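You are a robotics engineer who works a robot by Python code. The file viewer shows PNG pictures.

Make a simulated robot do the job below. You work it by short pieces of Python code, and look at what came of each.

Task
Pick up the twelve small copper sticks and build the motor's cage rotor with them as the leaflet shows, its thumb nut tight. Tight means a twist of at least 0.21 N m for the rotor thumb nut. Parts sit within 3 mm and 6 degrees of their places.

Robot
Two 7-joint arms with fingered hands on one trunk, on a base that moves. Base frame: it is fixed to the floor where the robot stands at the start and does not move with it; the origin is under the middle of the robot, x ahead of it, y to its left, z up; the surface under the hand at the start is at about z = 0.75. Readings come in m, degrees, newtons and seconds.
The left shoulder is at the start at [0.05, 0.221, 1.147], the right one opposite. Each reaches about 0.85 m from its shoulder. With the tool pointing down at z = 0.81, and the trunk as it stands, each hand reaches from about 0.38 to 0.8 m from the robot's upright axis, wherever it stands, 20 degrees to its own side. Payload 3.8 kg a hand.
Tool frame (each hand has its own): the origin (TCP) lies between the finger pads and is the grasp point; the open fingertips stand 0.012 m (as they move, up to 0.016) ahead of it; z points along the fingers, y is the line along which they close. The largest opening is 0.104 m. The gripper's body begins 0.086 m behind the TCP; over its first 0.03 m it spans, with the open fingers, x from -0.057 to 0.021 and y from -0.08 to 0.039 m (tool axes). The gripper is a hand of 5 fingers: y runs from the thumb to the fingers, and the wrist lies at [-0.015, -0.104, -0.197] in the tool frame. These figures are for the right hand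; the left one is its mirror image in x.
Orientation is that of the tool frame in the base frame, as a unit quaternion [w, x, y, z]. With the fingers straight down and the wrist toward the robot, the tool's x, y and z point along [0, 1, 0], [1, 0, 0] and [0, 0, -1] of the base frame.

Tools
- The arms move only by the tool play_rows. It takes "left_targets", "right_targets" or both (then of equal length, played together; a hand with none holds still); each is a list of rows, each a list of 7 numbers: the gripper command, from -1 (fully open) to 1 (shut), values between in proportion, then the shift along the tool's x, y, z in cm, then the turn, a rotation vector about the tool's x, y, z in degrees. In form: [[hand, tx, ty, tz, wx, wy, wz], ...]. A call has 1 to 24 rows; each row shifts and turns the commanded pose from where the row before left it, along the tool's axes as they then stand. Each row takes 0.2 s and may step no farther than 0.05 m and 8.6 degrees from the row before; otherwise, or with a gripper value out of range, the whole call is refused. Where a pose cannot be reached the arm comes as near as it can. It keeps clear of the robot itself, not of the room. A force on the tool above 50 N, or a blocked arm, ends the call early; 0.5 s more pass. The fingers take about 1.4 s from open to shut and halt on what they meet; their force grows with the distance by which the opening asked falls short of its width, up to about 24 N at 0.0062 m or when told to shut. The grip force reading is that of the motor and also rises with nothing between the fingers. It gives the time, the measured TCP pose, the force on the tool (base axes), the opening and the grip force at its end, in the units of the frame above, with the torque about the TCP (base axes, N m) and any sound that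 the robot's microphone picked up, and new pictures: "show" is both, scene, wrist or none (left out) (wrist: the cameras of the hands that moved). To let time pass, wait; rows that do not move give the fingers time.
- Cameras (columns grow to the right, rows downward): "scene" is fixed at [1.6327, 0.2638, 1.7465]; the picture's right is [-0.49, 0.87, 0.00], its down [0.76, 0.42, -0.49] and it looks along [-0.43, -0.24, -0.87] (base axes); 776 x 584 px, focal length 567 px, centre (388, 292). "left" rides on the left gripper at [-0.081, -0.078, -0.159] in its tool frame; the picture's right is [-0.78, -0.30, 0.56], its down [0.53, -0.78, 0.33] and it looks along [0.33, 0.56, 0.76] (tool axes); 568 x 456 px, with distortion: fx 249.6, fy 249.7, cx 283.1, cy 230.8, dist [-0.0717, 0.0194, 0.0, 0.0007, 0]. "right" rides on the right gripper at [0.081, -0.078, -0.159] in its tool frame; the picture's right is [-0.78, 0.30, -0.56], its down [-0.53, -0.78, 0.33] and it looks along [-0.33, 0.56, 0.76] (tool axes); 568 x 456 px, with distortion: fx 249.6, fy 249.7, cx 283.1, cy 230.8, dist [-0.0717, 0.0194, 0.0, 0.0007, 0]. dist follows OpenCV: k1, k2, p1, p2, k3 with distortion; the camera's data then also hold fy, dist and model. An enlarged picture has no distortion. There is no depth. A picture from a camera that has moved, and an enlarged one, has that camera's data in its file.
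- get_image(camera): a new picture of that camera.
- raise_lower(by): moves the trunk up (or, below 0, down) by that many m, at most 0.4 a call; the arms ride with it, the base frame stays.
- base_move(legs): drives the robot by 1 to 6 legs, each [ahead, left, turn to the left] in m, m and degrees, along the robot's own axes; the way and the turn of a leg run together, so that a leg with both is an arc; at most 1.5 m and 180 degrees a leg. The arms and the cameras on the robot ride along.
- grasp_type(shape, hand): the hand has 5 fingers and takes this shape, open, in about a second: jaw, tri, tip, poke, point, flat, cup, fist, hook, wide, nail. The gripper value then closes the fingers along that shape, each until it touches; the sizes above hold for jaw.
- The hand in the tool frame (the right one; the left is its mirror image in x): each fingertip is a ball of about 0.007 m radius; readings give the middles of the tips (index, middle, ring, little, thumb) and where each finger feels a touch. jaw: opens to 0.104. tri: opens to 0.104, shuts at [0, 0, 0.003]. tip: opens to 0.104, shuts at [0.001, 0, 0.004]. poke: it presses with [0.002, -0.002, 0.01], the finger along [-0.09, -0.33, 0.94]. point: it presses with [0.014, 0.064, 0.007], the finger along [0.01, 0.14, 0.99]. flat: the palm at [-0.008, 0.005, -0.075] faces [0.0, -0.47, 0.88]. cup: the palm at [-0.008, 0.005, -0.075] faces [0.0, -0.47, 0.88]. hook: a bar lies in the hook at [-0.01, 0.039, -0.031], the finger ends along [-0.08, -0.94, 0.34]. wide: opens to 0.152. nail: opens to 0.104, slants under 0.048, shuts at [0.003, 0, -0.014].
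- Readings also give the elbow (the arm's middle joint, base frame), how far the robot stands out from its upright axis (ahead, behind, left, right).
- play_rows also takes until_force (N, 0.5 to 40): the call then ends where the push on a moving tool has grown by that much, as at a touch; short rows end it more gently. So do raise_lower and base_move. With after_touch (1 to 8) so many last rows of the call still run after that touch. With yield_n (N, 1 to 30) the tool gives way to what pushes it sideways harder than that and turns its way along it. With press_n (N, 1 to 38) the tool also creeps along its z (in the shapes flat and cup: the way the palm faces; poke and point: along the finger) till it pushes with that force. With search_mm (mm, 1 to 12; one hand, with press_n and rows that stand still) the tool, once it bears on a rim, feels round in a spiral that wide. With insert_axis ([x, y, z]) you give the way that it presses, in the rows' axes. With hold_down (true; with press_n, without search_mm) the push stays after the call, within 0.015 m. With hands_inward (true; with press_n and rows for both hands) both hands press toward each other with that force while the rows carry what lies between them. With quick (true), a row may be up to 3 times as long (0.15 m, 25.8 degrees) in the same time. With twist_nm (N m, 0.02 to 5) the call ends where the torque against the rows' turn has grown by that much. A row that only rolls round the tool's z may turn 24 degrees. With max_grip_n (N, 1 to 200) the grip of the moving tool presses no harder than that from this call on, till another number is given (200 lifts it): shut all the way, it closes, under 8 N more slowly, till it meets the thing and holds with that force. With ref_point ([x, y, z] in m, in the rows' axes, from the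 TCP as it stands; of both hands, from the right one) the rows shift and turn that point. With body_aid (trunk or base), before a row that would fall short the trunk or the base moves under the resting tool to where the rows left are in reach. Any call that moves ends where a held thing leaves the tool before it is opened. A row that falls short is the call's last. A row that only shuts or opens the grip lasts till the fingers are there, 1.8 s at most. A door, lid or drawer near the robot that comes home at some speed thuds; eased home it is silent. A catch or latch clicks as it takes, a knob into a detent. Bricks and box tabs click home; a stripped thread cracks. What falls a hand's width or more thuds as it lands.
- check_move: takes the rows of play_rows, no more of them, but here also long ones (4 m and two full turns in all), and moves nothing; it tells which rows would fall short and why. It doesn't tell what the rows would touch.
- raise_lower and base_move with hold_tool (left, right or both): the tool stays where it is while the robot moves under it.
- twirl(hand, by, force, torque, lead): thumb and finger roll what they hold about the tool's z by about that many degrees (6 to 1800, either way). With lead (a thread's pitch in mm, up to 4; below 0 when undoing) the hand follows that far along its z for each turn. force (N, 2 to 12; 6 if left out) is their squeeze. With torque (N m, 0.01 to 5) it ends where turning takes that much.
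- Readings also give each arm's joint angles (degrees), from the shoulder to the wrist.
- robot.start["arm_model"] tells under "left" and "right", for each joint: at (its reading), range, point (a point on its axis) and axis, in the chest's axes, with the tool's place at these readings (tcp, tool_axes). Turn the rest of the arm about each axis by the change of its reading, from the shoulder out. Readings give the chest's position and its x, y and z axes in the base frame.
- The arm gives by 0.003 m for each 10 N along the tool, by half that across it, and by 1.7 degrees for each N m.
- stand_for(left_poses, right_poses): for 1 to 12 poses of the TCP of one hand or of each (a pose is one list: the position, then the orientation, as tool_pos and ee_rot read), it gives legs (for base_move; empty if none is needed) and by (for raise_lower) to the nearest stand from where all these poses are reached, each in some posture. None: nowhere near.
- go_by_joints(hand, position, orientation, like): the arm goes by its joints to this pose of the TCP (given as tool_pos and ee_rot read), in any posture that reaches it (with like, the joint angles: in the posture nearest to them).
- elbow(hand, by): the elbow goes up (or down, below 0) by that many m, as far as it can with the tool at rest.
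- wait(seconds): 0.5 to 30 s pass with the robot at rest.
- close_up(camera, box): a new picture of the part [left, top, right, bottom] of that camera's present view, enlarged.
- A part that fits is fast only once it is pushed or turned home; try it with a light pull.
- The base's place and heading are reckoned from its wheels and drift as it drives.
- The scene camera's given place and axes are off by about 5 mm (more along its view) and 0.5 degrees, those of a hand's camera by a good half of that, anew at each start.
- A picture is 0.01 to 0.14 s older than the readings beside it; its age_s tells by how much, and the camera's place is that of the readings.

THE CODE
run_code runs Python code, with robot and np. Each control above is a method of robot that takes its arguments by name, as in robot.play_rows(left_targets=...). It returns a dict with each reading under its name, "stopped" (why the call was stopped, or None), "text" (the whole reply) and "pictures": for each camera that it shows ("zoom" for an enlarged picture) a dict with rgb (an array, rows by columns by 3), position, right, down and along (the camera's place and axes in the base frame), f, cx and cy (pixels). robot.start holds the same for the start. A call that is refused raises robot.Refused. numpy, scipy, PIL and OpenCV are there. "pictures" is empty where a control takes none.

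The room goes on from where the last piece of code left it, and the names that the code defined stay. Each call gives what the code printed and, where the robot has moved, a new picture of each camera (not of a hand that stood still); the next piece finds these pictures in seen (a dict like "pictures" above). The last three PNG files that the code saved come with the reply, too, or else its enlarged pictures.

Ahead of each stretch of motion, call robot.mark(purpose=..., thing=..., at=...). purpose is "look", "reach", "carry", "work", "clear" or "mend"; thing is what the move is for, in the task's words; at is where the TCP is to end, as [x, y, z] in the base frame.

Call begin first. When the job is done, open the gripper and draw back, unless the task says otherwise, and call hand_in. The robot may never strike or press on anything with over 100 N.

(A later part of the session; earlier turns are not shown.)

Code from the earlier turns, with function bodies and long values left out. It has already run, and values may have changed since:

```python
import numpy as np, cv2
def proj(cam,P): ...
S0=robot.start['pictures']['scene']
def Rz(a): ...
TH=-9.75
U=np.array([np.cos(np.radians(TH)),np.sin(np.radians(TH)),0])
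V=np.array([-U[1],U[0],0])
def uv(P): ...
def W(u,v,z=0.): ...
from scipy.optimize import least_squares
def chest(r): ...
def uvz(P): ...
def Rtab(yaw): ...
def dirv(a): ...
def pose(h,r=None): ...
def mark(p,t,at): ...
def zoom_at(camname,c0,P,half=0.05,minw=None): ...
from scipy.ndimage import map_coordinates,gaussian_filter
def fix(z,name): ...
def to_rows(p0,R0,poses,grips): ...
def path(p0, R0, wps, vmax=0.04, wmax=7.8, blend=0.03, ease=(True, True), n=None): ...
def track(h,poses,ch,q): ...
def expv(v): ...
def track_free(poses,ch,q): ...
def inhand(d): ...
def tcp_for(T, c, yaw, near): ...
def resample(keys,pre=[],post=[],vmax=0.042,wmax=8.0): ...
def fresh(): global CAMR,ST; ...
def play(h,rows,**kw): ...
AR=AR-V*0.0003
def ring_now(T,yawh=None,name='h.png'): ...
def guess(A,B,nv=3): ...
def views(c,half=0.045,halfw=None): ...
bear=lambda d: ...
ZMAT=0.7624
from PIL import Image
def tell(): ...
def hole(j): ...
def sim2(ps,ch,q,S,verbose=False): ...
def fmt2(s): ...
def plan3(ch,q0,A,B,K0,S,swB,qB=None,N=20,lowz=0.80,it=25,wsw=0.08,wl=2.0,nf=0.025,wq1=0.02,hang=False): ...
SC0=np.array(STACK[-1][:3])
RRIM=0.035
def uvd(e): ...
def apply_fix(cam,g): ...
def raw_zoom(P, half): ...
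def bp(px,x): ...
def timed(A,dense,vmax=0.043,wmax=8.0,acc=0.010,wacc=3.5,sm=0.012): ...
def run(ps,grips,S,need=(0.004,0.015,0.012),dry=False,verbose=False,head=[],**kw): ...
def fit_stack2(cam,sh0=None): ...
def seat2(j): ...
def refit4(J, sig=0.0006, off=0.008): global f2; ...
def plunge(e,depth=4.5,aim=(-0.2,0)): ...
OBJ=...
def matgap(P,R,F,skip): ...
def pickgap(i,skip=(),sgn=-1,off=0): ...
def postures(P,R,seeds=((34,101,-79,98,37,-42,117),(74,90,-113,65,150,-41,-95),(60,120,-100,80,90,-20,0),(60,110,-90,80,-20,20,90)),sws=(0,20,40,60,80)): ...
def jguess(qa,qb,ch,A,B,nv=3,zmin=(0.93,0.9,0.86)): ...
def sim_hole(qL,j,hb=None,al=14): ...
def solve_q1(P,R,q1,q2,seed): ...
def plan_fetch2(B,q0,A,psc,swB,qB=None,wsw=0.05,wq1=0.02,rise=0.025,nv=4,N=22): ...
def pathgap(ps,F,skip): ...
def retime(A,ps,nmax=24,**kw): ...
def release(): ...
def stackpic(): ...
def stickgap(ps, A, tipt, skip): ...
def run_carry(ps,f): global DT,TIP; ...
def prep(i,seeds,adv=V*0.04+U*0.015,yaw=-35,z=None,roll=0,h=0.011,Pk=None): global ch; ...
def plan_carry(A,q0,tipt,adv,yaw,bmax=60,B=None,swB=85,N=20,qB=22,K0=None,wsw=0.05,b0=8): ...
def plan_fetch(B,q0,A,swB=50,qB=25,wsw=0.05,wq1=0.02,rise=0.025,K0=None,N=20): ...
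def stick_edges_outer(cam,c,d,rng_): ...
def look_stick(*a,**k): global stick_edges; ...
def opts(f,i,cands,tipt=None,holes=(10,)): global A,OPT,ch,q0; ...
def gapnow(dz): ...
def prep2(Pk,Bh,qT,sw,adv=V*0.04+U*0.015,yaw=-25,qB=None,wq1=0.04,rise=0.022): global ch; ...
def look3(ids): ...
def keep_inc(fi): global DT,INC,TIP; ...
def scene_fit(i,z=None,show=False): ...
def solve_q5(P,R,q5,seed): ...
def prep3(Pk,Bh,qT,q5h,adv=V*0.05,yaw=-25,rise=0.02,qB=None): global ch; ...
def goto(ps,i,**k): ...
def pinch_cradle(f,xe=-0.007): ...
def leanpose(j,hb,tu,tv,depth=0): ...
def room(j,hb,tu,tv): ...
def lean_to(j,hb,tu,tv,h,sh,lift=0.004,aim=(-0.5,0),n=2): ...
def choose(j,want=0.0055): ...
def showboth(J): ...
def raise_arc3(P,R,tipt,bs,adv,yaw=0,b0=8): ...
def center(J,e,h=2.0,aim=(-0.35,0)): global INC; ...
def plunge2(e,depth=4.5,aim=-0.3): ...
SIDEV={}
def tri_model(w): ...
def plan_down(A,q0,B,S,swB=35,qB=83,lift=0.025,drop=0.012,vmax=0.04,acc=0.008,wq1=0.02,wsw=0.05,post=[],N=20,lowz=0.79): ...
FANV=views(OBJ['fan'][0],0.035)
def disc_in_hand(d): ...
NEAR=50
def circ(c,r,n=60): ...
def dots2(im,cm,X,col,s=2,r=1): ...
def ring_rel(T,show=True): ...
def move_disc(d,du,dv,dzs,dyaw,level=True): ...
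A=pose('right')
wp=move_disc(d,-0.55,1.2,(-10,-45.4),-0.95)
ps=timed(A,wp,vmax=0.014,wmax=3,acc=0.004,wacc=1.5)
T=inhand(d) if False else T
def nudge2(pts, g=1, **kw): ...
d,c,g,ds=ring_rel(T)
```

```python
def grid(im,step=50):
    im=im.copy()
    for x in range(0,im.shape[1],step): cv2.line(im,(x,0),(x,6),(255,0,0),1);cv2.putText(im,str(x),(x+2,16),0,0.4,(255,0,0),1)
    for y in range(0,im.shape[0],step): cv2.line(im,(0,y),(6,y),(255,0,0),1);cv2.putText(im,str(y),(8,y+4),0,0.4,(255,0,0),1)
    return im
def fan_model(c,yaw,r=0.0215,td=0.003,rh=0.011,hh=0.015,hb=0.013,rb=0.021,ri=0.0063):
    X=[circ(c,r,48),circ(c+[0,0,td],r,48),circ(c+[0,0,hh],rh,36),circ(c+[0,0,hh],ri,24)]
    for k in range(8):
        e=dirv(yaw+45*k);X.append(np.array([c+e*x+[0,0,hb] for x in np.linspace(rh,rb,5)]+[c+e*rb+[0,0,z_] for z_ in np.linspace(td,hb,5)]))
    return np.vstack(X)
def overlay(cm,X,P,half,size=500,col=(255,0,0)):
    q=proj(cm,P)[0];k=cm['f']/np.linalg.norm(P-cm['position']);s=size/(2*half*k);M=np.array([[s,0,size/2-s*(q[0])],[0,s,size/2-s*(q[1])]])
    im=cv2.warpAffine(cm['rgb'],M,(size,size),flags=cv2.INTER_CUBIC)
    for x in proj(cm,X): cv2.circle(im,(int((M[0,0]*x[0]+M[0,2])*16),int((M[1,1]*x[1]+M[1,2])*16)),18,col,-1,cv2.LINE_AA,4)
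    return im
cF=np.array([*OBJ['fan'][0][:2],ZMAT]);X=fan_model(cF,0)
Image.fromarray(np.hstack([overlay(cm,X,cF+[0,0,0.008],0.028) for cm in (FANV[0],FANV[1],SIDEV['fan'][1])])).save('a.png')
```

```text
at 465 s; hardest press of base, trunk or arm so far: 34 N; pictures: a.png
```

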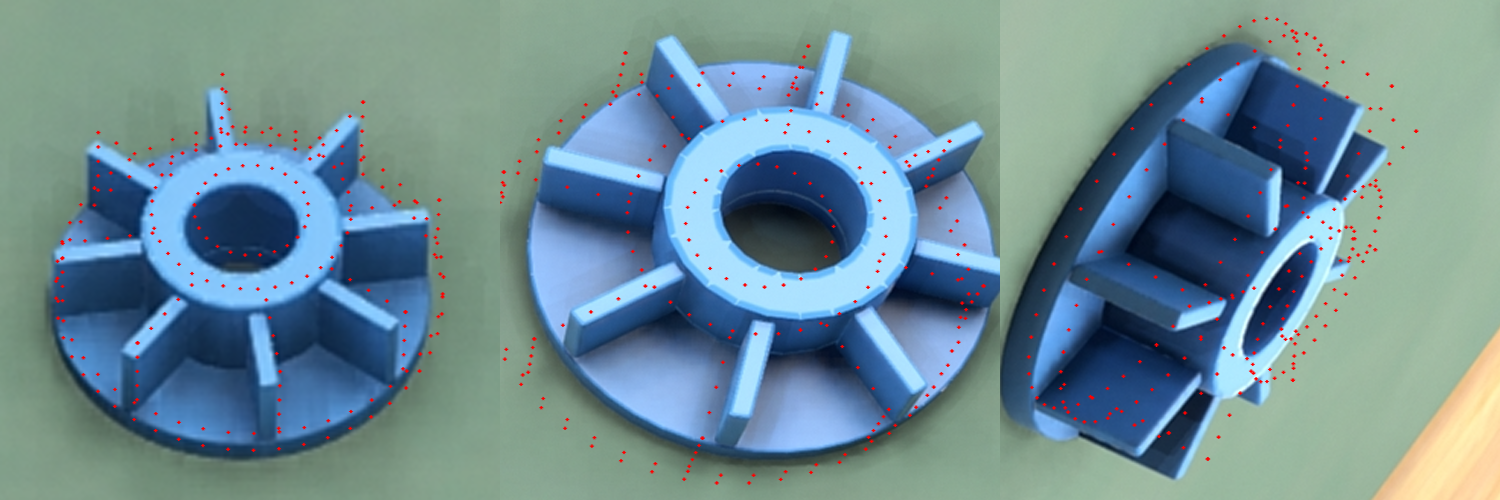

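```python
def unov(cm,P,half,pts,size=500):
    q=proj(cm,P)[0];k=cm['f']/np.linalg.norm(P-cm['position']);s=size/(2*half*k);return (np.array(pts,float)-size/2)/s+q
cams=[FANV[0],FANV[1],SIDEV['fan'][1]];P0=cF+[0,0,0.008]
obs=[(0,'t',[(215,92),(355,120),(428,216),(393,322),(267,383),(128,353),(56,256),(92,149)]),(1,'t',[(342,33),(479,128),(415,387),(239,415),(77,317),(46,158),(166,39)]),
     (2,'t',[(362,108),(385,148),(273,178),(180,322),(138,452)]),(2,'b',[(272,62),(172,124),(73,273),(38,405)]),(1,'b',[(226,444),(70,353),(41,197),(403,418)]),
     (0,'o',[(141,228),(343,226),(243,147),(243,309)]),(1,'o',[(164,208),(417,222),(292,107),(290,320)]),(1,'i',[(220,210),(367,217),(295,150),(295,274)]),(2,'o',[(328,196),(230,398),(342,235),(214,372),(265,250)]),(2,'i',[(310,241),(248,357)]),
     (0,'d',[(245,459),(120,422),(370,420)]),(2,'d',[(240,43),(115,170),(20,340),(10,410)]),(1,'e',[(28,240),(215,62),(120,420),(300,450)])]
def fm(x):
    c=cF+[x[0],x[1],0];yaw=x[2]*1000;rb,hb,td,hh,rh,ri,r=x[3:10];E=np.array([dirv(yaw+45*k) for k in range(8)])
    return dict(t=c+E*rb+[0,0,hb],b=c+E*rb+[0,0,td],o=circ(c+[0,0,hh],rh,720),i=circ(c+[0,0,hh],ri,720),d=circ(c,r,1440),e=circ(c+[0,0,td],r,1440))
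def res(x):
    M=fm(x);e=[]
    for k,ty,pts in obs:
        cm=cams[k];Q=unov(cm,P0,0.028,pts);q=proj(cm,M[ty]-x[10+3*k:13+3*k]);pxm=cm['f']/np.linalg.norm(P0-cm['position']);i=np.linalg.norm(Q[:,None]-q[None],axis=2).argmin(1);dq=(q[i]-Q)/pxm/0.0002
        if ty in 'tb': e.append(dq.ravel())
        else:
            t=q[(i+1)%len(q)]-q[i-1];t/=np.linalg.norm(t,axis=1)[:,None];e.append(dq[:,0]*t[:,1]-dq[:,1]*t[:,0])
    return np.concatenate(e+[x[10:13]/0.0002,x[13:]/0.002])
x0=np.array([0,0,0,0.021,0.013,0.003,0.014,0.011,0.0063,0.0215,0,0,0,0,0,0,0,0,0]);x0[13:16]=-(np.array(cams[1]['right'])*0.003-np.array(cams[1]['down'])*0.003)*1
s=least_squares(res,x0,x_scale=0.001);x=s.x;print(np.sqrt((s.fun**2).mean()),(x*1000).round(2))
cF2=cF+[x[0],x[1],0];FAN=dict(c=cF2,yaw=x[2]*1000,rb=x[3],hb=x[4],td=x[5],hh=x[6],rh=x[7],ri=x[8],r=x[9]);print(uv(cF2))
X=fan_model(cF2,FAN['yaw'],x[9],x[5],x[7],x[6],x[4],x[3],x[8])
Image.fromarray(np.hstack([overlay(cm,X-x[10+3*k:13+3*k],P0,0.028) for k,cm in enumerate(cams)])).save('a.png')
```

```text
1.2653875876324308 [ 1.19 -0.44 -0.21 20.73 11.45  1.8  12.48 11.17  6.45 21.59  0.04  0.03 -0.04 -1.79 -2.38 -1.66 -1.72 -1.07 -0.28]
[0.6936 0.4088]
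at 465 s; hardest press of base, trunk or arm so far: 34 N; pictures: a.png
```

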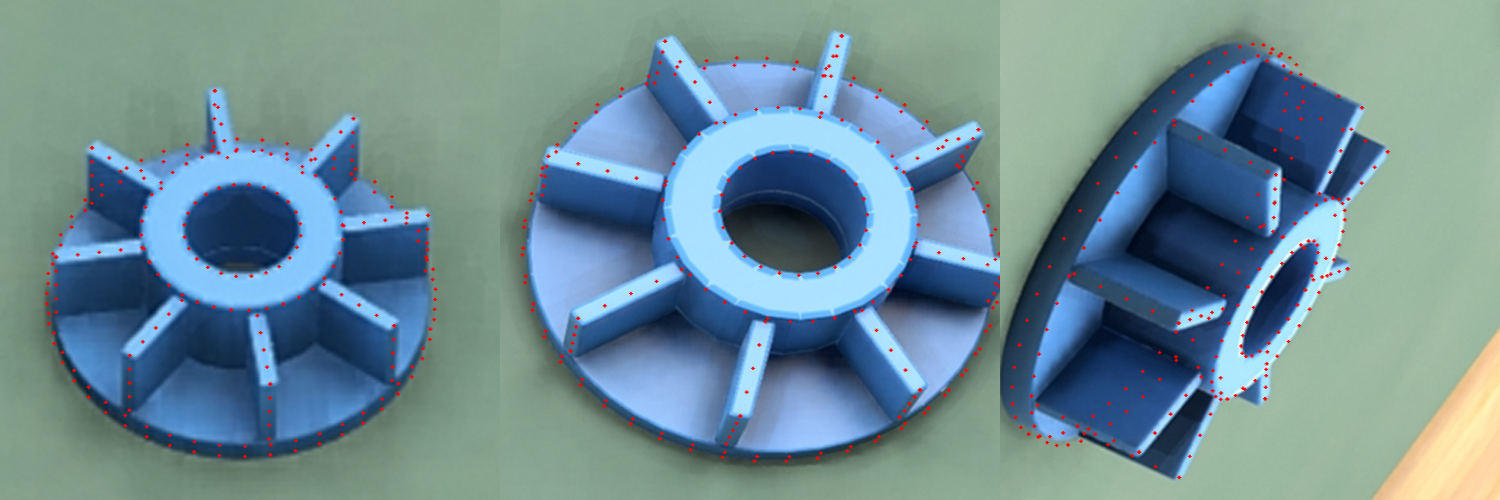

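```python
ch=chest(ST);q0=np.array(ST['right_joint angles']);A=pose('right');print(uvz(A[0]),q0,uvd(A[0]-SC0))
PY=67.5;Rp=Rtab(PY);Pg=cF2+[0,0,0.0128]-Rp@np.array([0,-0.003,0]);SF=tri_model(0.062)
def plan_back(A,q0,B,S,swB=35,qB=60,rise=0.06,drop=0.02,wq1=0.02,wsw=0.05,N=20,lowz=0.80):
    pre=[(A[0]+[0,0,rise*0.5],A[1]),(A[0]+[0,0,rise*0.85],A[1]),(A[0]+[0,0,rise]-U*0.01,A[1])];qA=track_free(path(*A,pre,0.02,5,0.005)[0],ch,q0)[-1][0]
    B1=(B[0]+[0,0,drop],B[1]);K0=guess(pre[-1],B1)
    k,cost=plan3(ch,qA,pre[-1],B1,K0,S,swB,lowz=lowz,qB=qB,wsw=wsw,wq1=wq1,N=N)
    ps=timed(A,resample(k,pre=pre,post=[B]),vmax=0.043,wmax=7,acc=0.011,wacc=3,sm=0.015)
    s=sim2(ps,ch,q0,S);print('  fetch',fmt2(s),len(ps),'cost %.1f'%cost);return ps,s
ps,s=plan_back(A,q0,(Pg+[0,0,0.022],Rp),SF);print([uvz(P).round(3).tolist() for P,R in ps])
OBJ.pop('cB',None)
qP=track('right',[(Pg+[0,0,0.022*(1-t)],Rp) for t in (0.33,0.67,1)],ch,s['q'])[-1][0];print(qP.round(),pathgap(ps+[(Pg,Rp)],SF,[]))
SFH=np.vstack([tri_model(0.04),[[0.014*np.cos(a),0.014*np.sin(a),0.006,0.008] for a in np.arange(0,6.28,0.785)]])
psc,sc=plan_down((Pg,Rp),qP,(np.array([*AR[:2],0.924]),Rtab(30)),SFH)
s3=sim2([(np.array([*AR[:2],z]),Rtab(30)) for z in np.linspace(0.92,0.875,7)],ch,sc['q'],tri_model(0.04));print(fmt2(s3))
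```

```text
[1.2379 0.5797 0.8728] [  84.3  130.6 -128.9   50.2   97.   -32.    52.6] [-2.1774  1.2423 21.7911]
  fetch q[ 44  94 -77 102  50 -73 131] sw  27 err0.000 marg 12(j2) dq  6 fore0.065 leaf0.031 cup0.093 arb0.003 low0.785 20 cost 5.8
[[1.238, 0.58, 0.881], [1.238, 0.58, 0.9], [1.234, 0.58, 0.923], [1.219, 0.578, 0.93], [1.193, 0.575, 0.926], [1.156, 0.57, 0.918], [1.115, 0.563, 0.91], [1.073, 0.555, 0.902], [1.032, 0.547, 0.895], [0.991, 0.536, 0.887], [0.951, 0.525, 0.879], [0.911, 0.512, 0.871], [0.872, 0.498, 0.862], [0.833, 0.482, 0.853], [0.795, 0.464, 0.843], [0.758, 0.445, 0.834], [0.726, 0.429, 0.825], [0.704, 0.417, 0.819], [0.695, 0.412, 0.806], [0.695, 0.412, 0.797]]
[ 43.  92. -78.  99.  49. -72. 132.] {'fan': 2.3}
  carry q[  71  127 -122   52   98  -45   74] sw  53 err0.000 marg 16(j2) dq  6 fore0.082 leaf0.034 cup0.096 arb0.005 low0.768 21 cost 6.5 max tilt 8
q[  80  123 -132   47   97  -42   76] sw  55 err0.000 marg 15(j3) dq  2 fore0.076 leaf0.081 cup0.312 arb-0.003 low0.863
at 465 s; hardest press of base, trunk or arm so far: 34 N; pictures: none, as the robot has not moved
```

```python
mark('reach','blue fan',Pg)
gs=np.interp(np.arange(len(ps)),[0,1,8],[0.5,0.5,-0.22]);r=run(ps,gs,SF,head=[[0.5,0,0,0,0,0,0]]);tell();print(ST['right_joint angles'])
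zs=fix(zoom_at('scene',fix(S0,'scene'),SC0+[0,0,0.01],0.05),'scene');im=cv2.resize(zs['rgb'],None,fx=2,fy=2,interpolation=cv2.INTER_CUBIC)
dots2(im,zs,circ(SC0+[0,0,0.0108],RRIM,120),(0,255,0));Image.fromarray(im[250:950,400:1150]).save('a.png')
FV=views(cF2+[0,0,0.008],0.035);X=fan_model(cF2,FAN['yaw'],FAN['r'],FAN['td'],FAN['rh'],FAN['hh'],FAN['hb'],FAN['rb'],FAN['ri'])
Image.fromarray(np.hstack([overlay(cm,X,cF2+[0,0,0.008],0.032,600) for cm in FV])).save('b.png')
```

```text
q[ 44  94 -77 102  50 -73 131] sw  27 err0.000 marg 12(j2) dq  6 fore0.065 leaf0.031 cup0.093 arb0.003 low0.785 20
  track [ 0.7304 -0.7144 -1.8397] [-0.1048 -0.1332  0.0907]
 t 471.1 None F [0.1, 0.0, 0.5] None op 0.062 gf 0.0 tips [[0.0085, 0.039, 0.0041], [0.0001, -0.0394, 0.0031]] [array([0.7025, 0.4508, 0.7911]), array([0.6801, 0.3752, 0.7923])] touch None
[45.6, 94.2, -78.1, 101.7, 50.1, -73.0, 130.5]
at 471 s; hardest press of base, trunk or arm so far: 34 N; pictures: scene, right, a.png, b.png
```

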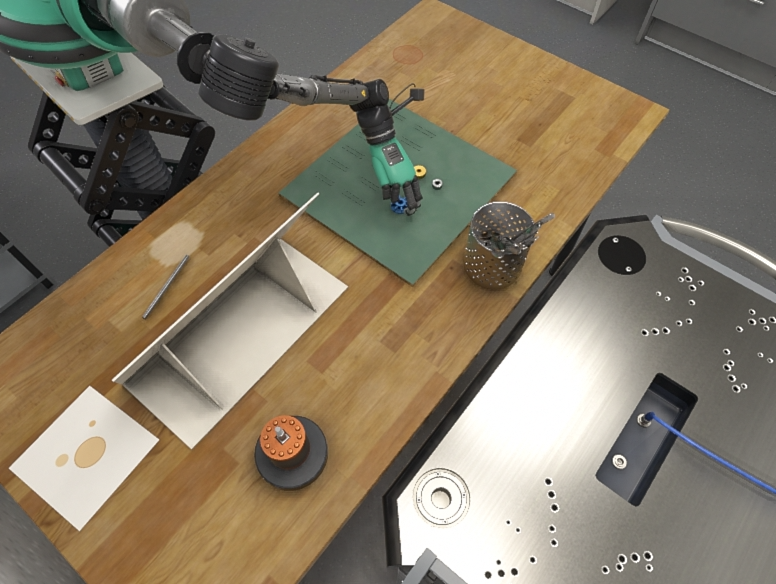

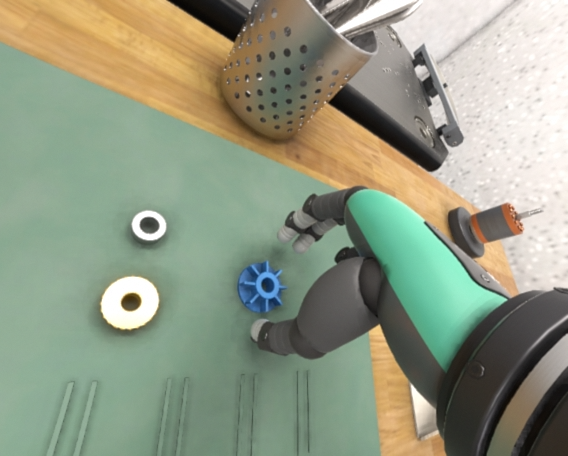

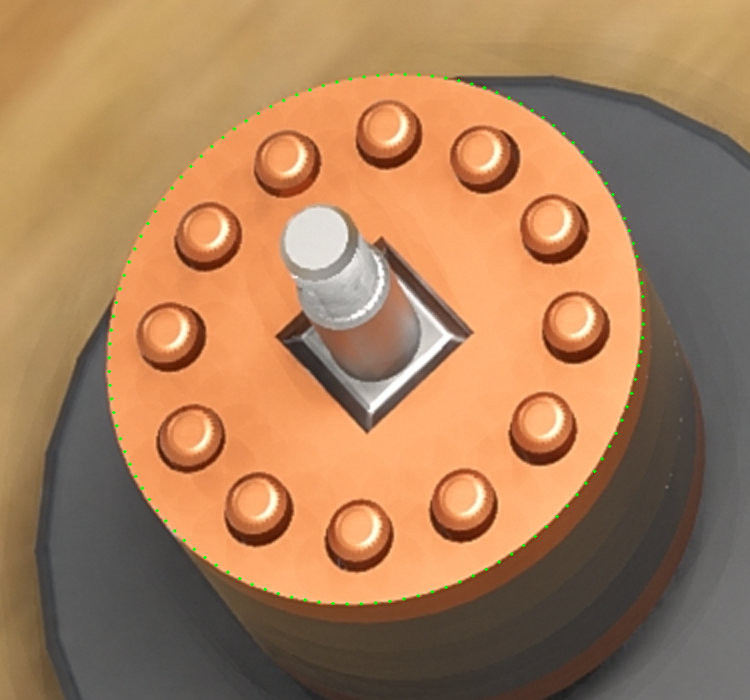

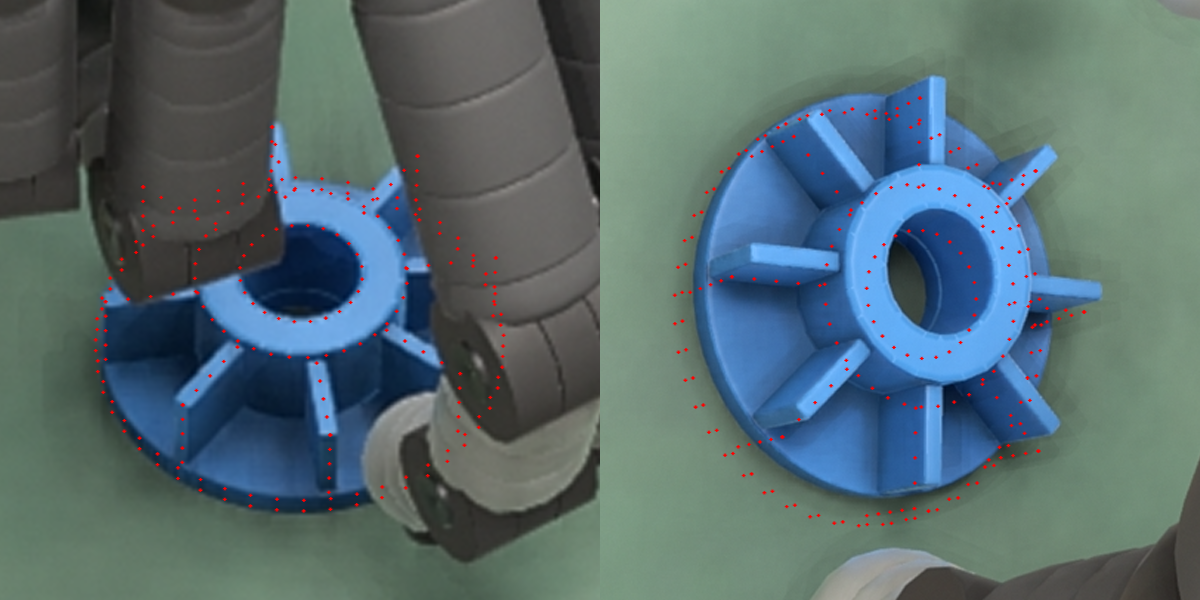

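```python
def arc(c,r,a0=0,a1=360,step=6):
    a=np.arange(a0,a1,step);N=np.array([dirv(x) for x in a]);return c+N*r,np.cross([0,0,1.],N)
def edge_fit(cam,parts,sh0=np.zeros(3),sig=(0.004,0.004,0.004),search=0.005,rgs=(0.0007,0.0004,0.0003),tilt=0.0,piv=None,gmin=4,mask=None):
    # shift (and tilt about piv) of a model of edge points X with tangents T that best fits the picture's edges
    X=np.vstack([p_[0] for p_ in parts]);Tn=np.vstack([p_[1] for p_ in parts]);ty=np.concatenate([[k]*len(p_[0]) for k,p_ in enumerate(parts)]);piv=X.mean(0) if piv is None else piv
    I=gaussian_filter(cam['rgb'].astype(np.float32),(0.7,0.7,0));H_,W_=I.shape[:2];pxm=cam['f']/np.linalg.norm(X.mean(0)-cam['position']);sh=np.array(sh0,float);rv=np.zeros(3);sig=np.array(sig)
    def mv(Y,sh,rv): return (Y-piv)@expv(rv).T+piv+sh
    def qn(sh,rv):
        q=proj(cam,mv(X,sh,rv));t=proj(cam,mv(X+Tn*1e-4,sh,rv))-q;t/=np.linalg.norm(t,axis=1)[:,None];return q,np.stack([t[:,1],-t[:,0]],1)
    if search:
        q,n=qn(sh,rv);Ls=np.log(gaussian_filter(I,(1,1,0))+10);gy,gx=np.gradient(Ls,axis=(0,1));gr=np.arange(-search,search+1e-6,0.0002);DX,DY=[a.ravel() for a in np.meshgrid(gr,gr)]
        xi=np.clip((q[None,:,0]+DX[:,None]*pxm).round().astype(int),0,W_-1);yi=np.clip((q[None,:,1]+DY[:,None]*pxm).round().astype(int),0,H_-1)
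        k=np.minimum(np.linalg.norm(gx[yi,xi]*n[None,:,0,None]+gy[yi,xi]*n[None,:,1,None],axis=2),0.1).sum(1).argmax()
        ry=X.mean(0)+sh-cam['position'];dl=np.array(cam['right'])*DX[k]+np.array(cam['down'])*DY[k];sh=sh+(dl-ry*dl[2]/ry[2] if sig[2]<sig[0] else dl)
    for rg_ in rgs:
        q,n=qn(sh,rv);ss=np.arange(-rg_*pxm-1,rg_*pxm+1.01,0.25);XY=q[:,None]+ss[None,:,None]*n[:,None]
        pr=np.stack([map_coordinates(I[...,k],[XY[...,1],XY[...,0]],order=1,mode='nearest') for k in range(3)],-1);g=np.linalg.norm(np.gradient(pr,axis=1),axis=2)*4/1.7;keep=[];off=[]
        for i in range(len(X)):
            k=g[i].argmax()
            if g[i,k]<gmin or k<2 or k>len(ss)-3 or not(3<q[i,0]<W_-4 and 3<q[i,1]<H_-4) or (mask and not mask(pr[i],ty[i])): continue
            a,b=max(k-5,0),k+6;w=np.clip(g[i,a:b]-0.5*g[i,k],0,None);keep.append(i);off.append((w*ss[a:b]).sum()/w.sum())
        if len(keep)<4: return None
        keep=np.array(keep);E=q[keep]+np.array(off)[:,None]*n[keep];N_=n[keep]
        res=lambda x:((proj(cam,mv(X[keep],x[:3],np.array([x[3],x[4],0])/0.02))-E)*N_).sum(1)/pxm/0.0001
        def tot(x): e=res(x);return np.concatenate([np.sign(e)*np.sqrt(np.log1p((e/0.8)**2))*0.6,(x[:3]-sh0)/sig,x[3:]/0.02/max(np.radians(tilt),1e-5)])
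        s=least_squares(tot,np.r_[sh,rv[:2]*0.02],x_scale=0.001,max_nfev=25);e=res(s.x);sh=s.x[:3];rv=np.array([s.x[3],s.x[4],0])/0.02
    out=[(int(((ty[keep]==k)&(abs(e)<2)).sum()),round(float(np.median(e[ty[keep]==k]))*0.1,2) if (ty[keep]==k).any() else None) for k in range(len(parts))]
    return dict(sh=sh,rv=rv,n=out,med=np.median(abs(e))*0.1,X=mv(X,sh,rv))
def fan_parts(c,yaw,cp):
    b=bear((cp-c)*[1,1,0]);B=[];Tn=[]
    for k in range(8):
        e=dirv(yaw+45*k);n=np.cross([0,0,1.],e)
        for sg in (1,-1):
            for x in np.linspace(0.0125,0.0195,4): B.append(c+e*x+n*sg*0.0009+[0,0,FAN['hb']]);Tn.append(e)
    return [arc(c+[0,0,FAN['hh']],0.01105),arc(c+[0,0,FAN['hh']],0.00635,step=9),(np.array(B),np.array(Tn)),arc(c,0.0212,b-70,b+70,5)]
zw=raw_zoom(cF2+[0,0,0.008],0.035);f_=edge_fit(zw,fan_parts(cF2,FAN['yaw'],zw['position']),sig=(0.004,0.004,0.0012));print(uvd(f_['sh']),f_['n'],f_['med'])
cFw=cF2+f_['sh'];p,R=pose('right');print('fan bottom centre in tool',(R.T@(cFw-p)*1000).round(1))
Image.fromarray(overlay(zw,f_['X'],cFw+[0,0,0.008],0.03,700)).save('b.png')
TOPV={k_:views(np.array([*OBJ[k_][0][:2],ZMAT+0.008]),0.028) for k_ in ('nut','spacer')}
```

```text
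[1.6369 2.3019 0.9415] [(60, 0.01), (40, -0.0), (63, 0.05), (1, -0.21)] 0.04316231951490369
fan bottom centre in tool [ 0.1 -0.4 32. ]
at 471 s; hardest press of base, trunk or arm so far: 34 N; pictures: b.png
```

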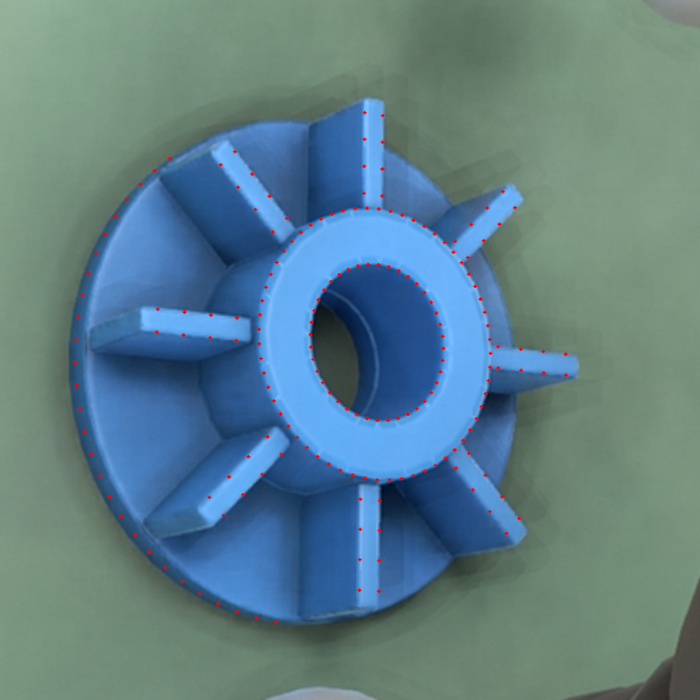

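```python
p,R=pose('right');Pg=np.array([*cFw[:2],p[2]-0.0200])-Rp@np.array([0,-0.003,0]);mark('reach','blue fan',Pg)
ps=timed((p,R),[(Pg+[0,0,0.008],Rp),(Pg,Rp)],vmax=0.010,acc=0.003)
rows=to_rows(p,R,ps,np.linspace(-0.2,-0.02,len(ps)));print(len(rows));play('right',rows);tell()
def fan_look(c,sigz=0.0012,tilt=0.0,yaw=None):
    global f_,zw
    zw=raw_zoom(c+[0,0,0.008],0.035);f_=edge_fit(zw,fan_parts(c,FAN['yaw'] if yaw is None else yaw,zw['position'])[:3],sig=(0.004,0.004,sigz),tilt=tilt,search=0.004);c2=c+f_['sh'];p,R=pose('right')
    print(uvd(f_['sh']).round(2),f_['n'],'%.3f'%f_['med'],'tilt',np.degrees(f_['rv']).round(1),'fan in tool',(R.T@(c2-p)*1000).round(1),ST['right_fingertips'])
    Image.fromarray(overlay(zw,f_['X'],c2+[0,0,0.008],0.034,700)).save('b.png');return c2
cFw=fan_look(cFw)
```

```text
5
  track [-0.0693  0.5042 -0.5706] [ 0.0601 -0.0506 -0.0328]
 t 472.4 None F [0.0, -0.1, -0.9] None op 0.0522 gf 0.0 tips [[0.0093, 0.033, 0.0047], [-0.0003, -0.0339, 0.0029]] [array([0.6996, 0.4492, 0.772 ]), array([0.6827, 0.3837, 0.7737])] touch None
[-0.95  0.02  1.73] [(57, 0.02), (40, -0.0), (64, 0.02)] 0.039 tilt [ 0. -0.  0.] fan in tool [-0.4 -4.2 11.5] [[0.0093, 0.033, 0.0047], [-0.009, 0.0334, 0.0042], [-0.0249, -0.0073, -0.056], [-0.0363, -0.0083, -0.0617], [-0.0003, -0.0339, 0.0029]]
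at 472 s; hardest press of base, trunk or arm so far: 34 N; pictures: scene, right, b.png
```

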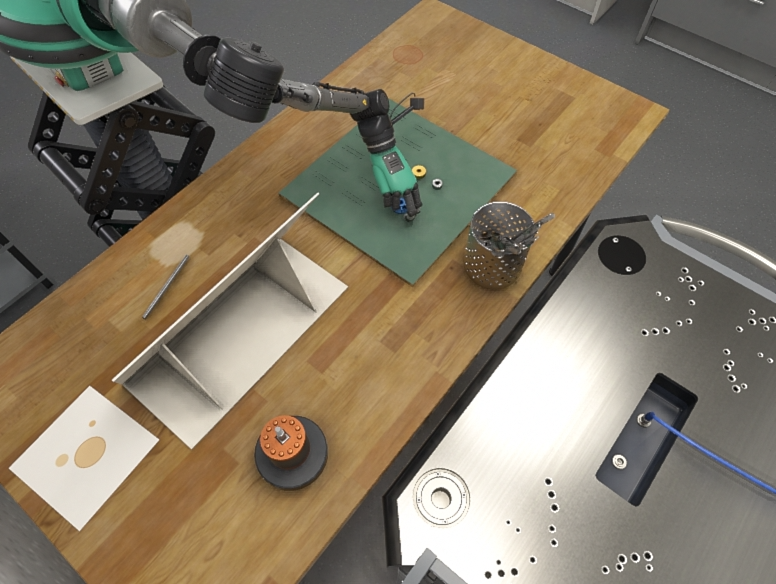

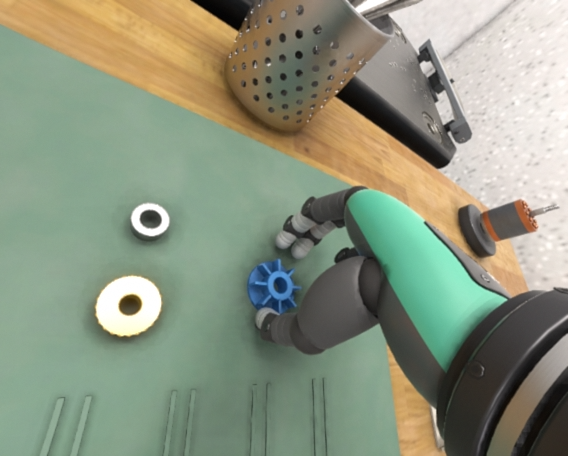

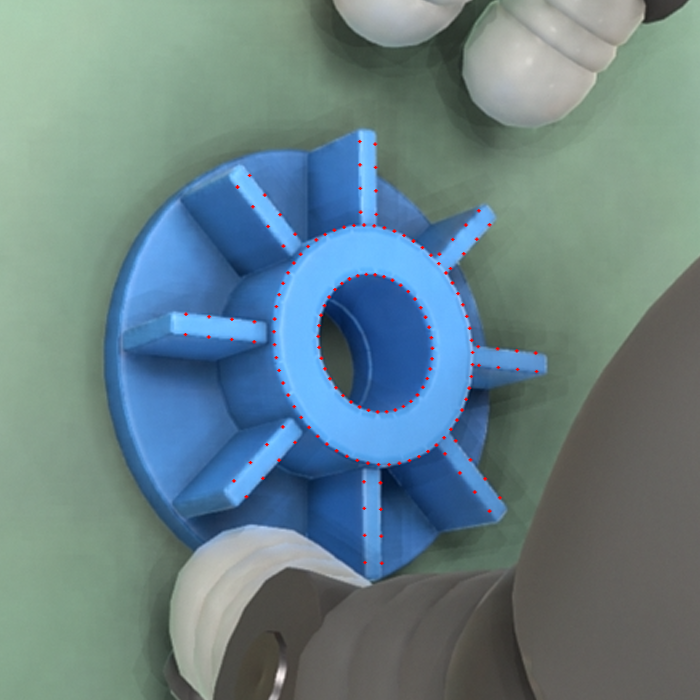

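```python
play('right',[[1,0,0,0,0,0,0]]*4,max_grip_n=8);tell();cFw=fan_look(cFw,tilt=3)
```

```text
track [ 0.9176  0.1543 -0.4463] [-0.0493 -0.0348  0.0691]
 t 474.5 None F [-1.2, -0.8, 2.7] [-0.24, -0.11, 0.95] op 0.0213 gf 0.0 tips [[0.0086, 0.0242, 0.0045], [0.0002, -0.0188, 0.0051]] [array([0.6978, 0.4404, 0.7722]), array([0.6891, 0.3975, 0.7716])] touch [[0.0068, 0.0192, 0.0043], [-0.0083, 0.0188, 0.0058], None, None, [0.0004, -0.0176, 0.0063]]
[ 2.05  3.53 -0.02] [(51, 0.0), (40, -0.0), (49, 0.05)] 0.045 tilt [ 0.2 -0.   0. ] fan in tool [ 0.1 -0.2 11.7] [[0.0086, 0.0242, 0.0045], [-0.0091, 0.0251, 0.0046], [-0.0249, -0.0073, -0.056], [-0.0363, -0.0083, -0.0617], [0.0002, -0.0188, 0.0051]]
at 475 s; hardest press of base, trunk or arm so far: 34 N; pictures: scene, right, b.png
```

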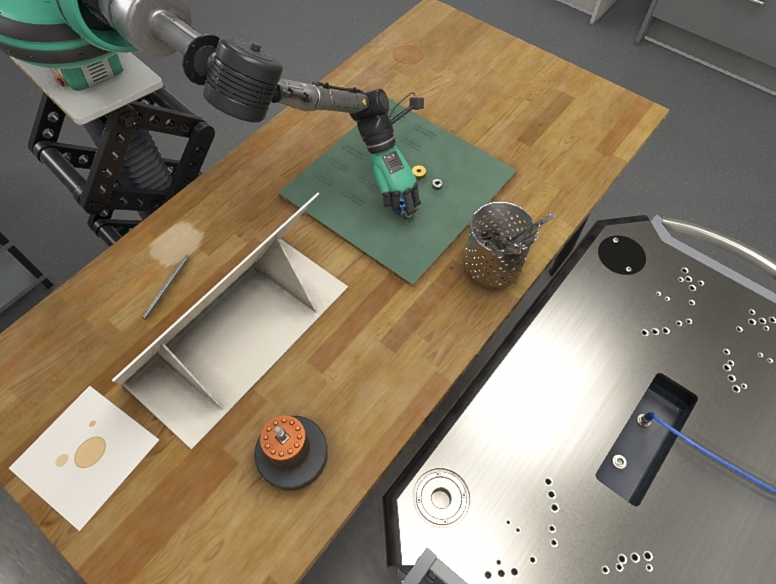

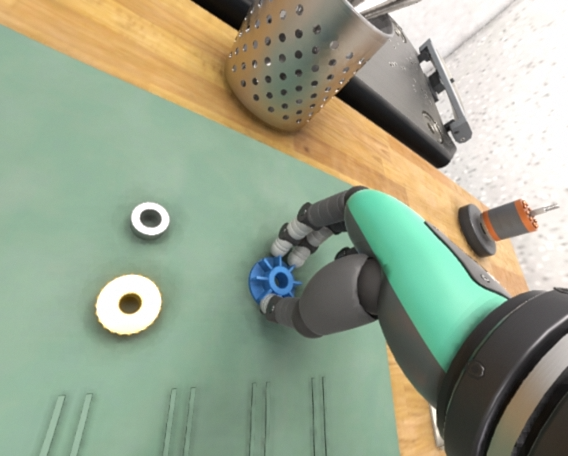

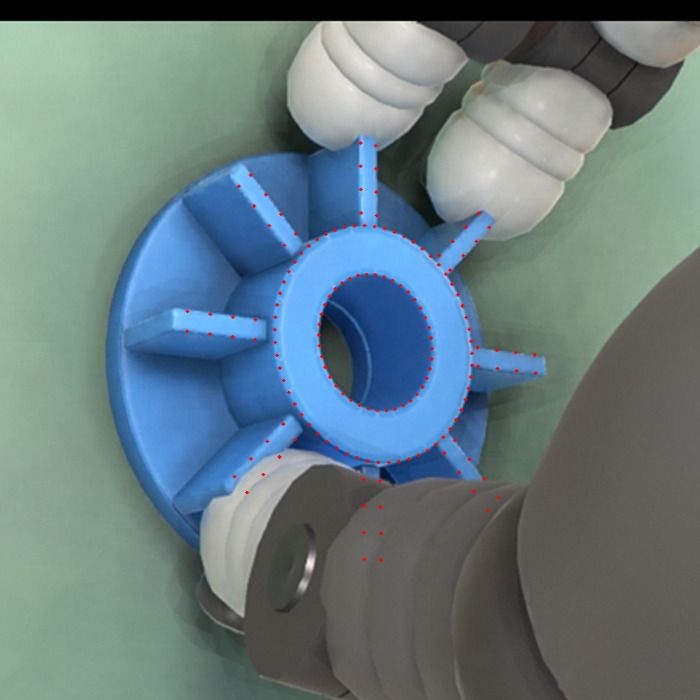

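```python
play('right',[[1,0,0,0,0,0,0]]*3,max_grip_n=8);tell();cFw=fan_look(cFw,tilt=3)
```

```text
track [ 1.1534  0.619  -0.6509] [-0.0641 -0.0356  0.0479]
 t 475.6 None F [-0.5, -0.9, 2.2] [-1.14, -1.28, 2.73] op 0.0219 gf 8.0 tips [[0.0094, 0.0265, 0.0044], [-0.0018, -0.0145, 0.004]] [array([0.6982, 0.4433, 0.7721]), array([0.6928, 0.4012, 0.7725])] touch [[0.0071, 0.0217, 0.0042], [-0.0078, 0.0213, 0.0043], None, None, [-0.0012, -0.0146, 0.0072]]
[ 1.91  3.6  -0.29] [(53, -0.0), (40, -0.01), (48, 0.02)] 0.041 tilt [-0.  -0.5  0. ] fan in tool [-0.2  3.4 11.8] [[0.0094, 0.0265, 0.0044], [-0.009, 0.0276, 0.0029], [-0.025, -0.0078, -0.0569], [-0.0362, -0.0084, -0.0631], [-0.0018, -0.0145, 0.004]]
at 476 s; hardest press of base, trunk or arm so far: 34 N; pictures: scene, b.png
```

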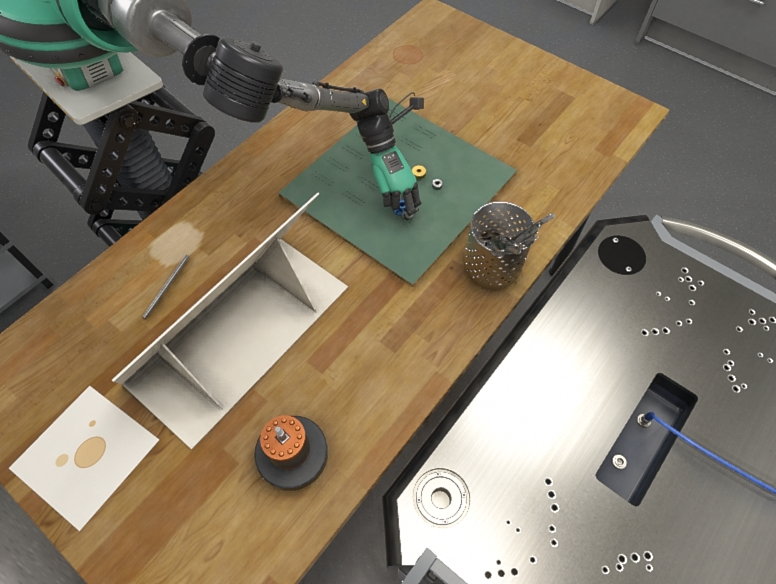

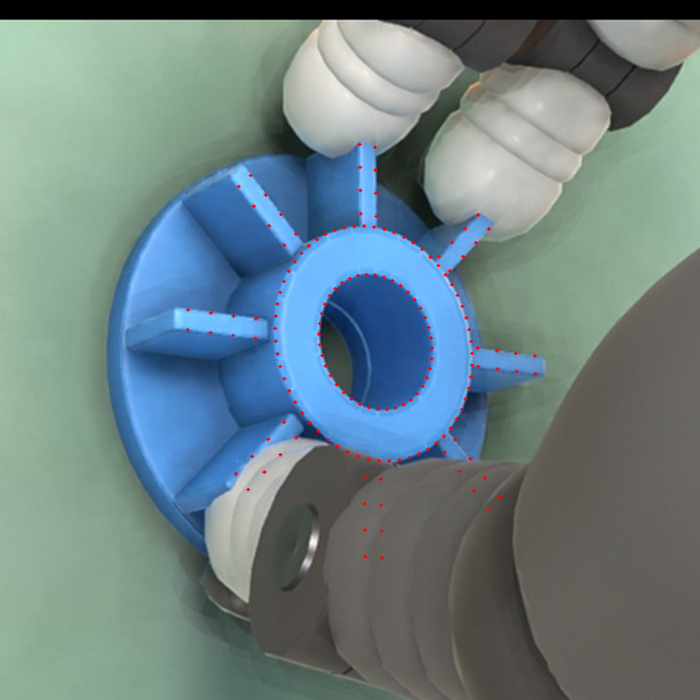

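```python
ch=chest(ST);q0=np.array(ST['right_joint angles']);A=pose('right');TF=A[1].T@(cFw-A[0]);YF=FAN['yaw']-(np.degrees(np.arctan2(A[1][1,1],A[1][0,1]))-TH)
OBJ_fan=OBJ.pop('fan');Rq=Rtab(30);B=(SC0*[1,1,0]+[0,0,0.913]-W(0.002,-0.0005,0.001)+W(0,0,0)-Rq@TF,Rq)
psc,sc=plan_down(A,q0,B,SFH,vmax=0.038,acc=0.008);print(uvz(B[0]))
def yaw_now(): R=pose('right')[1];return np.degrees(np.arctan2(R[1,1],R[0,1]))-TH
RT=SC0+[0,0,0.0108]
def rotor_parts(cp):
    e=(cp-SC0)*[1,1,0];b=bear(e);g_=np.degrees(np.arccos(RRIM/np.linalg.norm(e)))
    S=np.array([SC0+RRIM*dirv(b+sg*g_)+[0,0,z_] for sg in (1,-1) for z_ in np.linspace(-0.014,0.008,12)])
    return [arc(RT,RRIM,b-130,b+130,4),arc(SC0,RRIM,b-65,b+65,5),(S,np.tile([0,0,1.],(len(S),1)))]
def rotor_fix(sh0=np.zeros(3)):
    global gR,zr
    zr=raw_zoom(RT,0.05);gR=edge_fit(zr,rotor_parts(np.array(zr['position'])),sh0=sh0,search=0.005,rgs=(0.001,0.0005,0.0003));print('  rotor seen at',uvd(gR['sh']).round(2),gR['n'],'%.3f'%gR['med']);return gR['sh']
if len(psc)<=24:
    mark('carry','blue fan',[*AR[:2],0.874]);r=run(psc,1,SFH);tell();print(ST['right_joint angles'])
    p,R=pose('right');cFw=fan_look(p+R@TF,tilt=4,yaw=YF+yaw_now());shr=rotor_fix();print('fan from axis',uvd(cFw-shr-SC0).round(2))
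    Image.fromarray(overlay(zr,gR['X'],RT+[0,0,0.02],0.055,700)).save('a.png')
```

```text
carry q[  71  128 -122   52   97  -45   74] sw  53 err0.000 marg 16(j2) dq  6 fore0.077 leaf0.030 cup0.100 arb0.004 low0.769 21 cost 6.4 max tilt 7
[1.235  0.5775 0.9238]
q[  71  128 -122   52   97  -45   74] sw  53 err0.000 marg 16(j2) dq  6 fore0.077 leaf0.030 cup0.100 arb0.004 low0.769 21
  track [ 0.6017  0.177  -0.5835] [-0.0565 -0.0734  0.2256]
 t 480.3 None F [-0.1, 0.1, 0.3] None op 0.0227 gf 7.6 tips [[0.0094, 0.0265, 0.0044], [0.0005, -0.0149, 0.0042]] [array([1.2529, 0.5979, 0.9192]), array([1.2216, 0.5694, 0.9194])] touch [[0.0071, 0.0217, 0.0041], [-0.0076, 0.0219, 0.0043], None, None, [-0.0012, -0.015, 0.0084]]
[72.3, 128.7, -120.7, 53.1, 94.4, -46.2, 75.1]
[-0.01 -0.26  0.24] [(51, -0.01), (40, 0.02), (22, 0.16)] 0.063 tilt [ 1.8 -2.3  0. ] fan in tool [-0.5  3.2 11.5] [[0.0094, 0.0265, 0.0044], [-0.009, 0.0267, 0.0042], [-0.0249, -0.004, -0.0652], [-0.0372, -0.0041, -0.0703], [0.0005, -0.0149, 0.0042]]
  rotor seen at [-2.24  0.1  -2.07] [(62, 0.02), (9, -0.23), (21, 0.02)] 0.046
fan from axis [-0.06 -0.89 63.11]
at 480 s; hardest press of base, trunk or arm so far: 34 N; pictures: scene, right, b.png, a.png
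```

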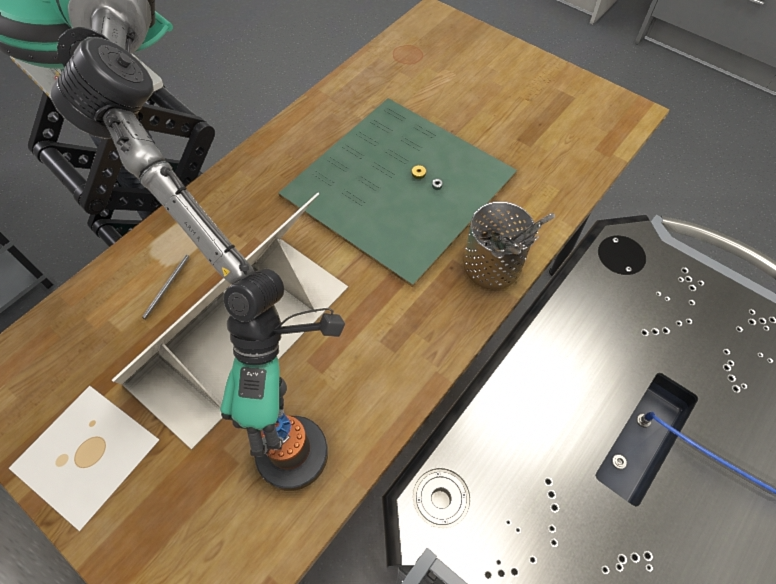

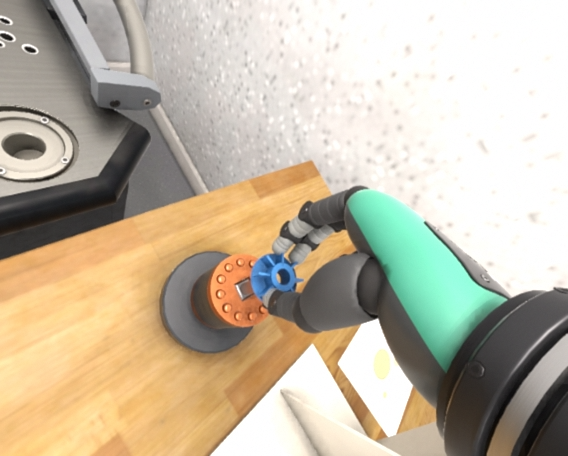

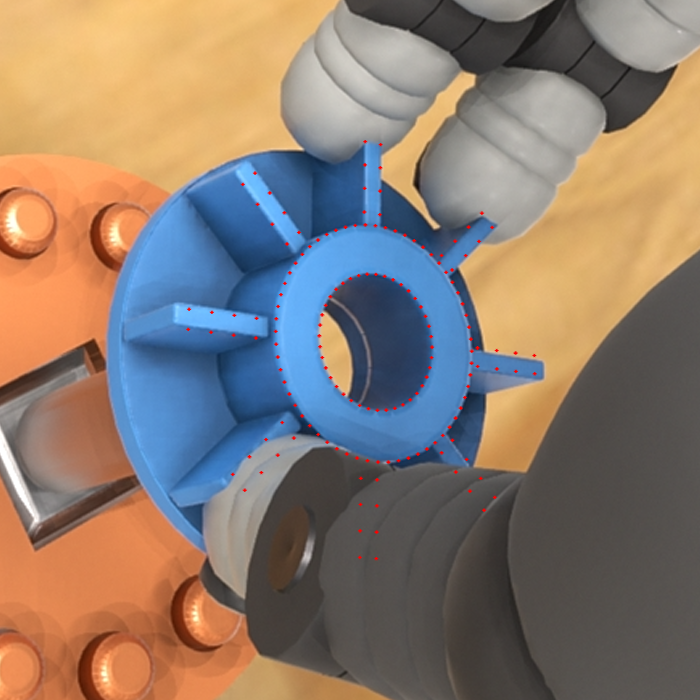

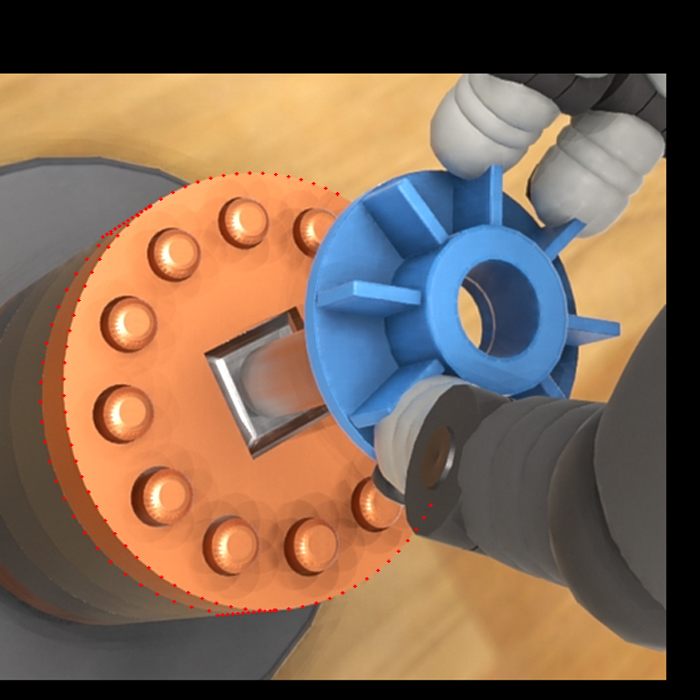

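```python
best=None
for dy in np.arange(-4,4.1,0.5):
    ff=edge_fit(zw,fan_parts(cFw,YF+yaw_now()+dy,zw['position'])[:3],sig=(0.004,0.004,0.001),tilt=4,search=0)
    sc_=sum(n for n,_ in ff['n'])-ff['med']*200
    if best is None or sc_>best[0]: best=(sc_,dy,ff)
print(best[1],uvd(best[2]['sh']),np.degrees(best[2]['rv']),best[2]['n'],best[2]['med']);YF+=best[1]
cT=cFw-shr;zs=fix(zoom_at('scene',fix(S0,'scene'),cT,0.04),'scene');fs=edge_fit(zs,fan_parts(cT,YF+yaw_now(),zs['position'])[:3],sig=(0.004,0.004,0.0003),search=0.002)
print('scene',uvd(cT+fs['sh']-SC0),fs['n'],fs['med'])
Image.fromarray(np.hstack([overlay(zs,fs['X'],cT+[0,0,0.005],0.035,600),overlay(zw,best[2]['X'],cFw+[0,0,0.008],0.034,600)])).save('a.png')
```

```text
-1.5 [-0.0582  0.0541  0.042 ] [ 0.0698 -1.5924  0.    ] [(58, -0.02), (40, 0.02), (49, -0.01)] 0.045711446973809494
scene [-0.5671 -1.1684 63.0906] [(20, -0.09), (17, 0.03), (19, 0.12)] 0.10332156261520105
at 480 s; hardest press of base, trunk or arm so far: 34 N; pictures: a.png
```

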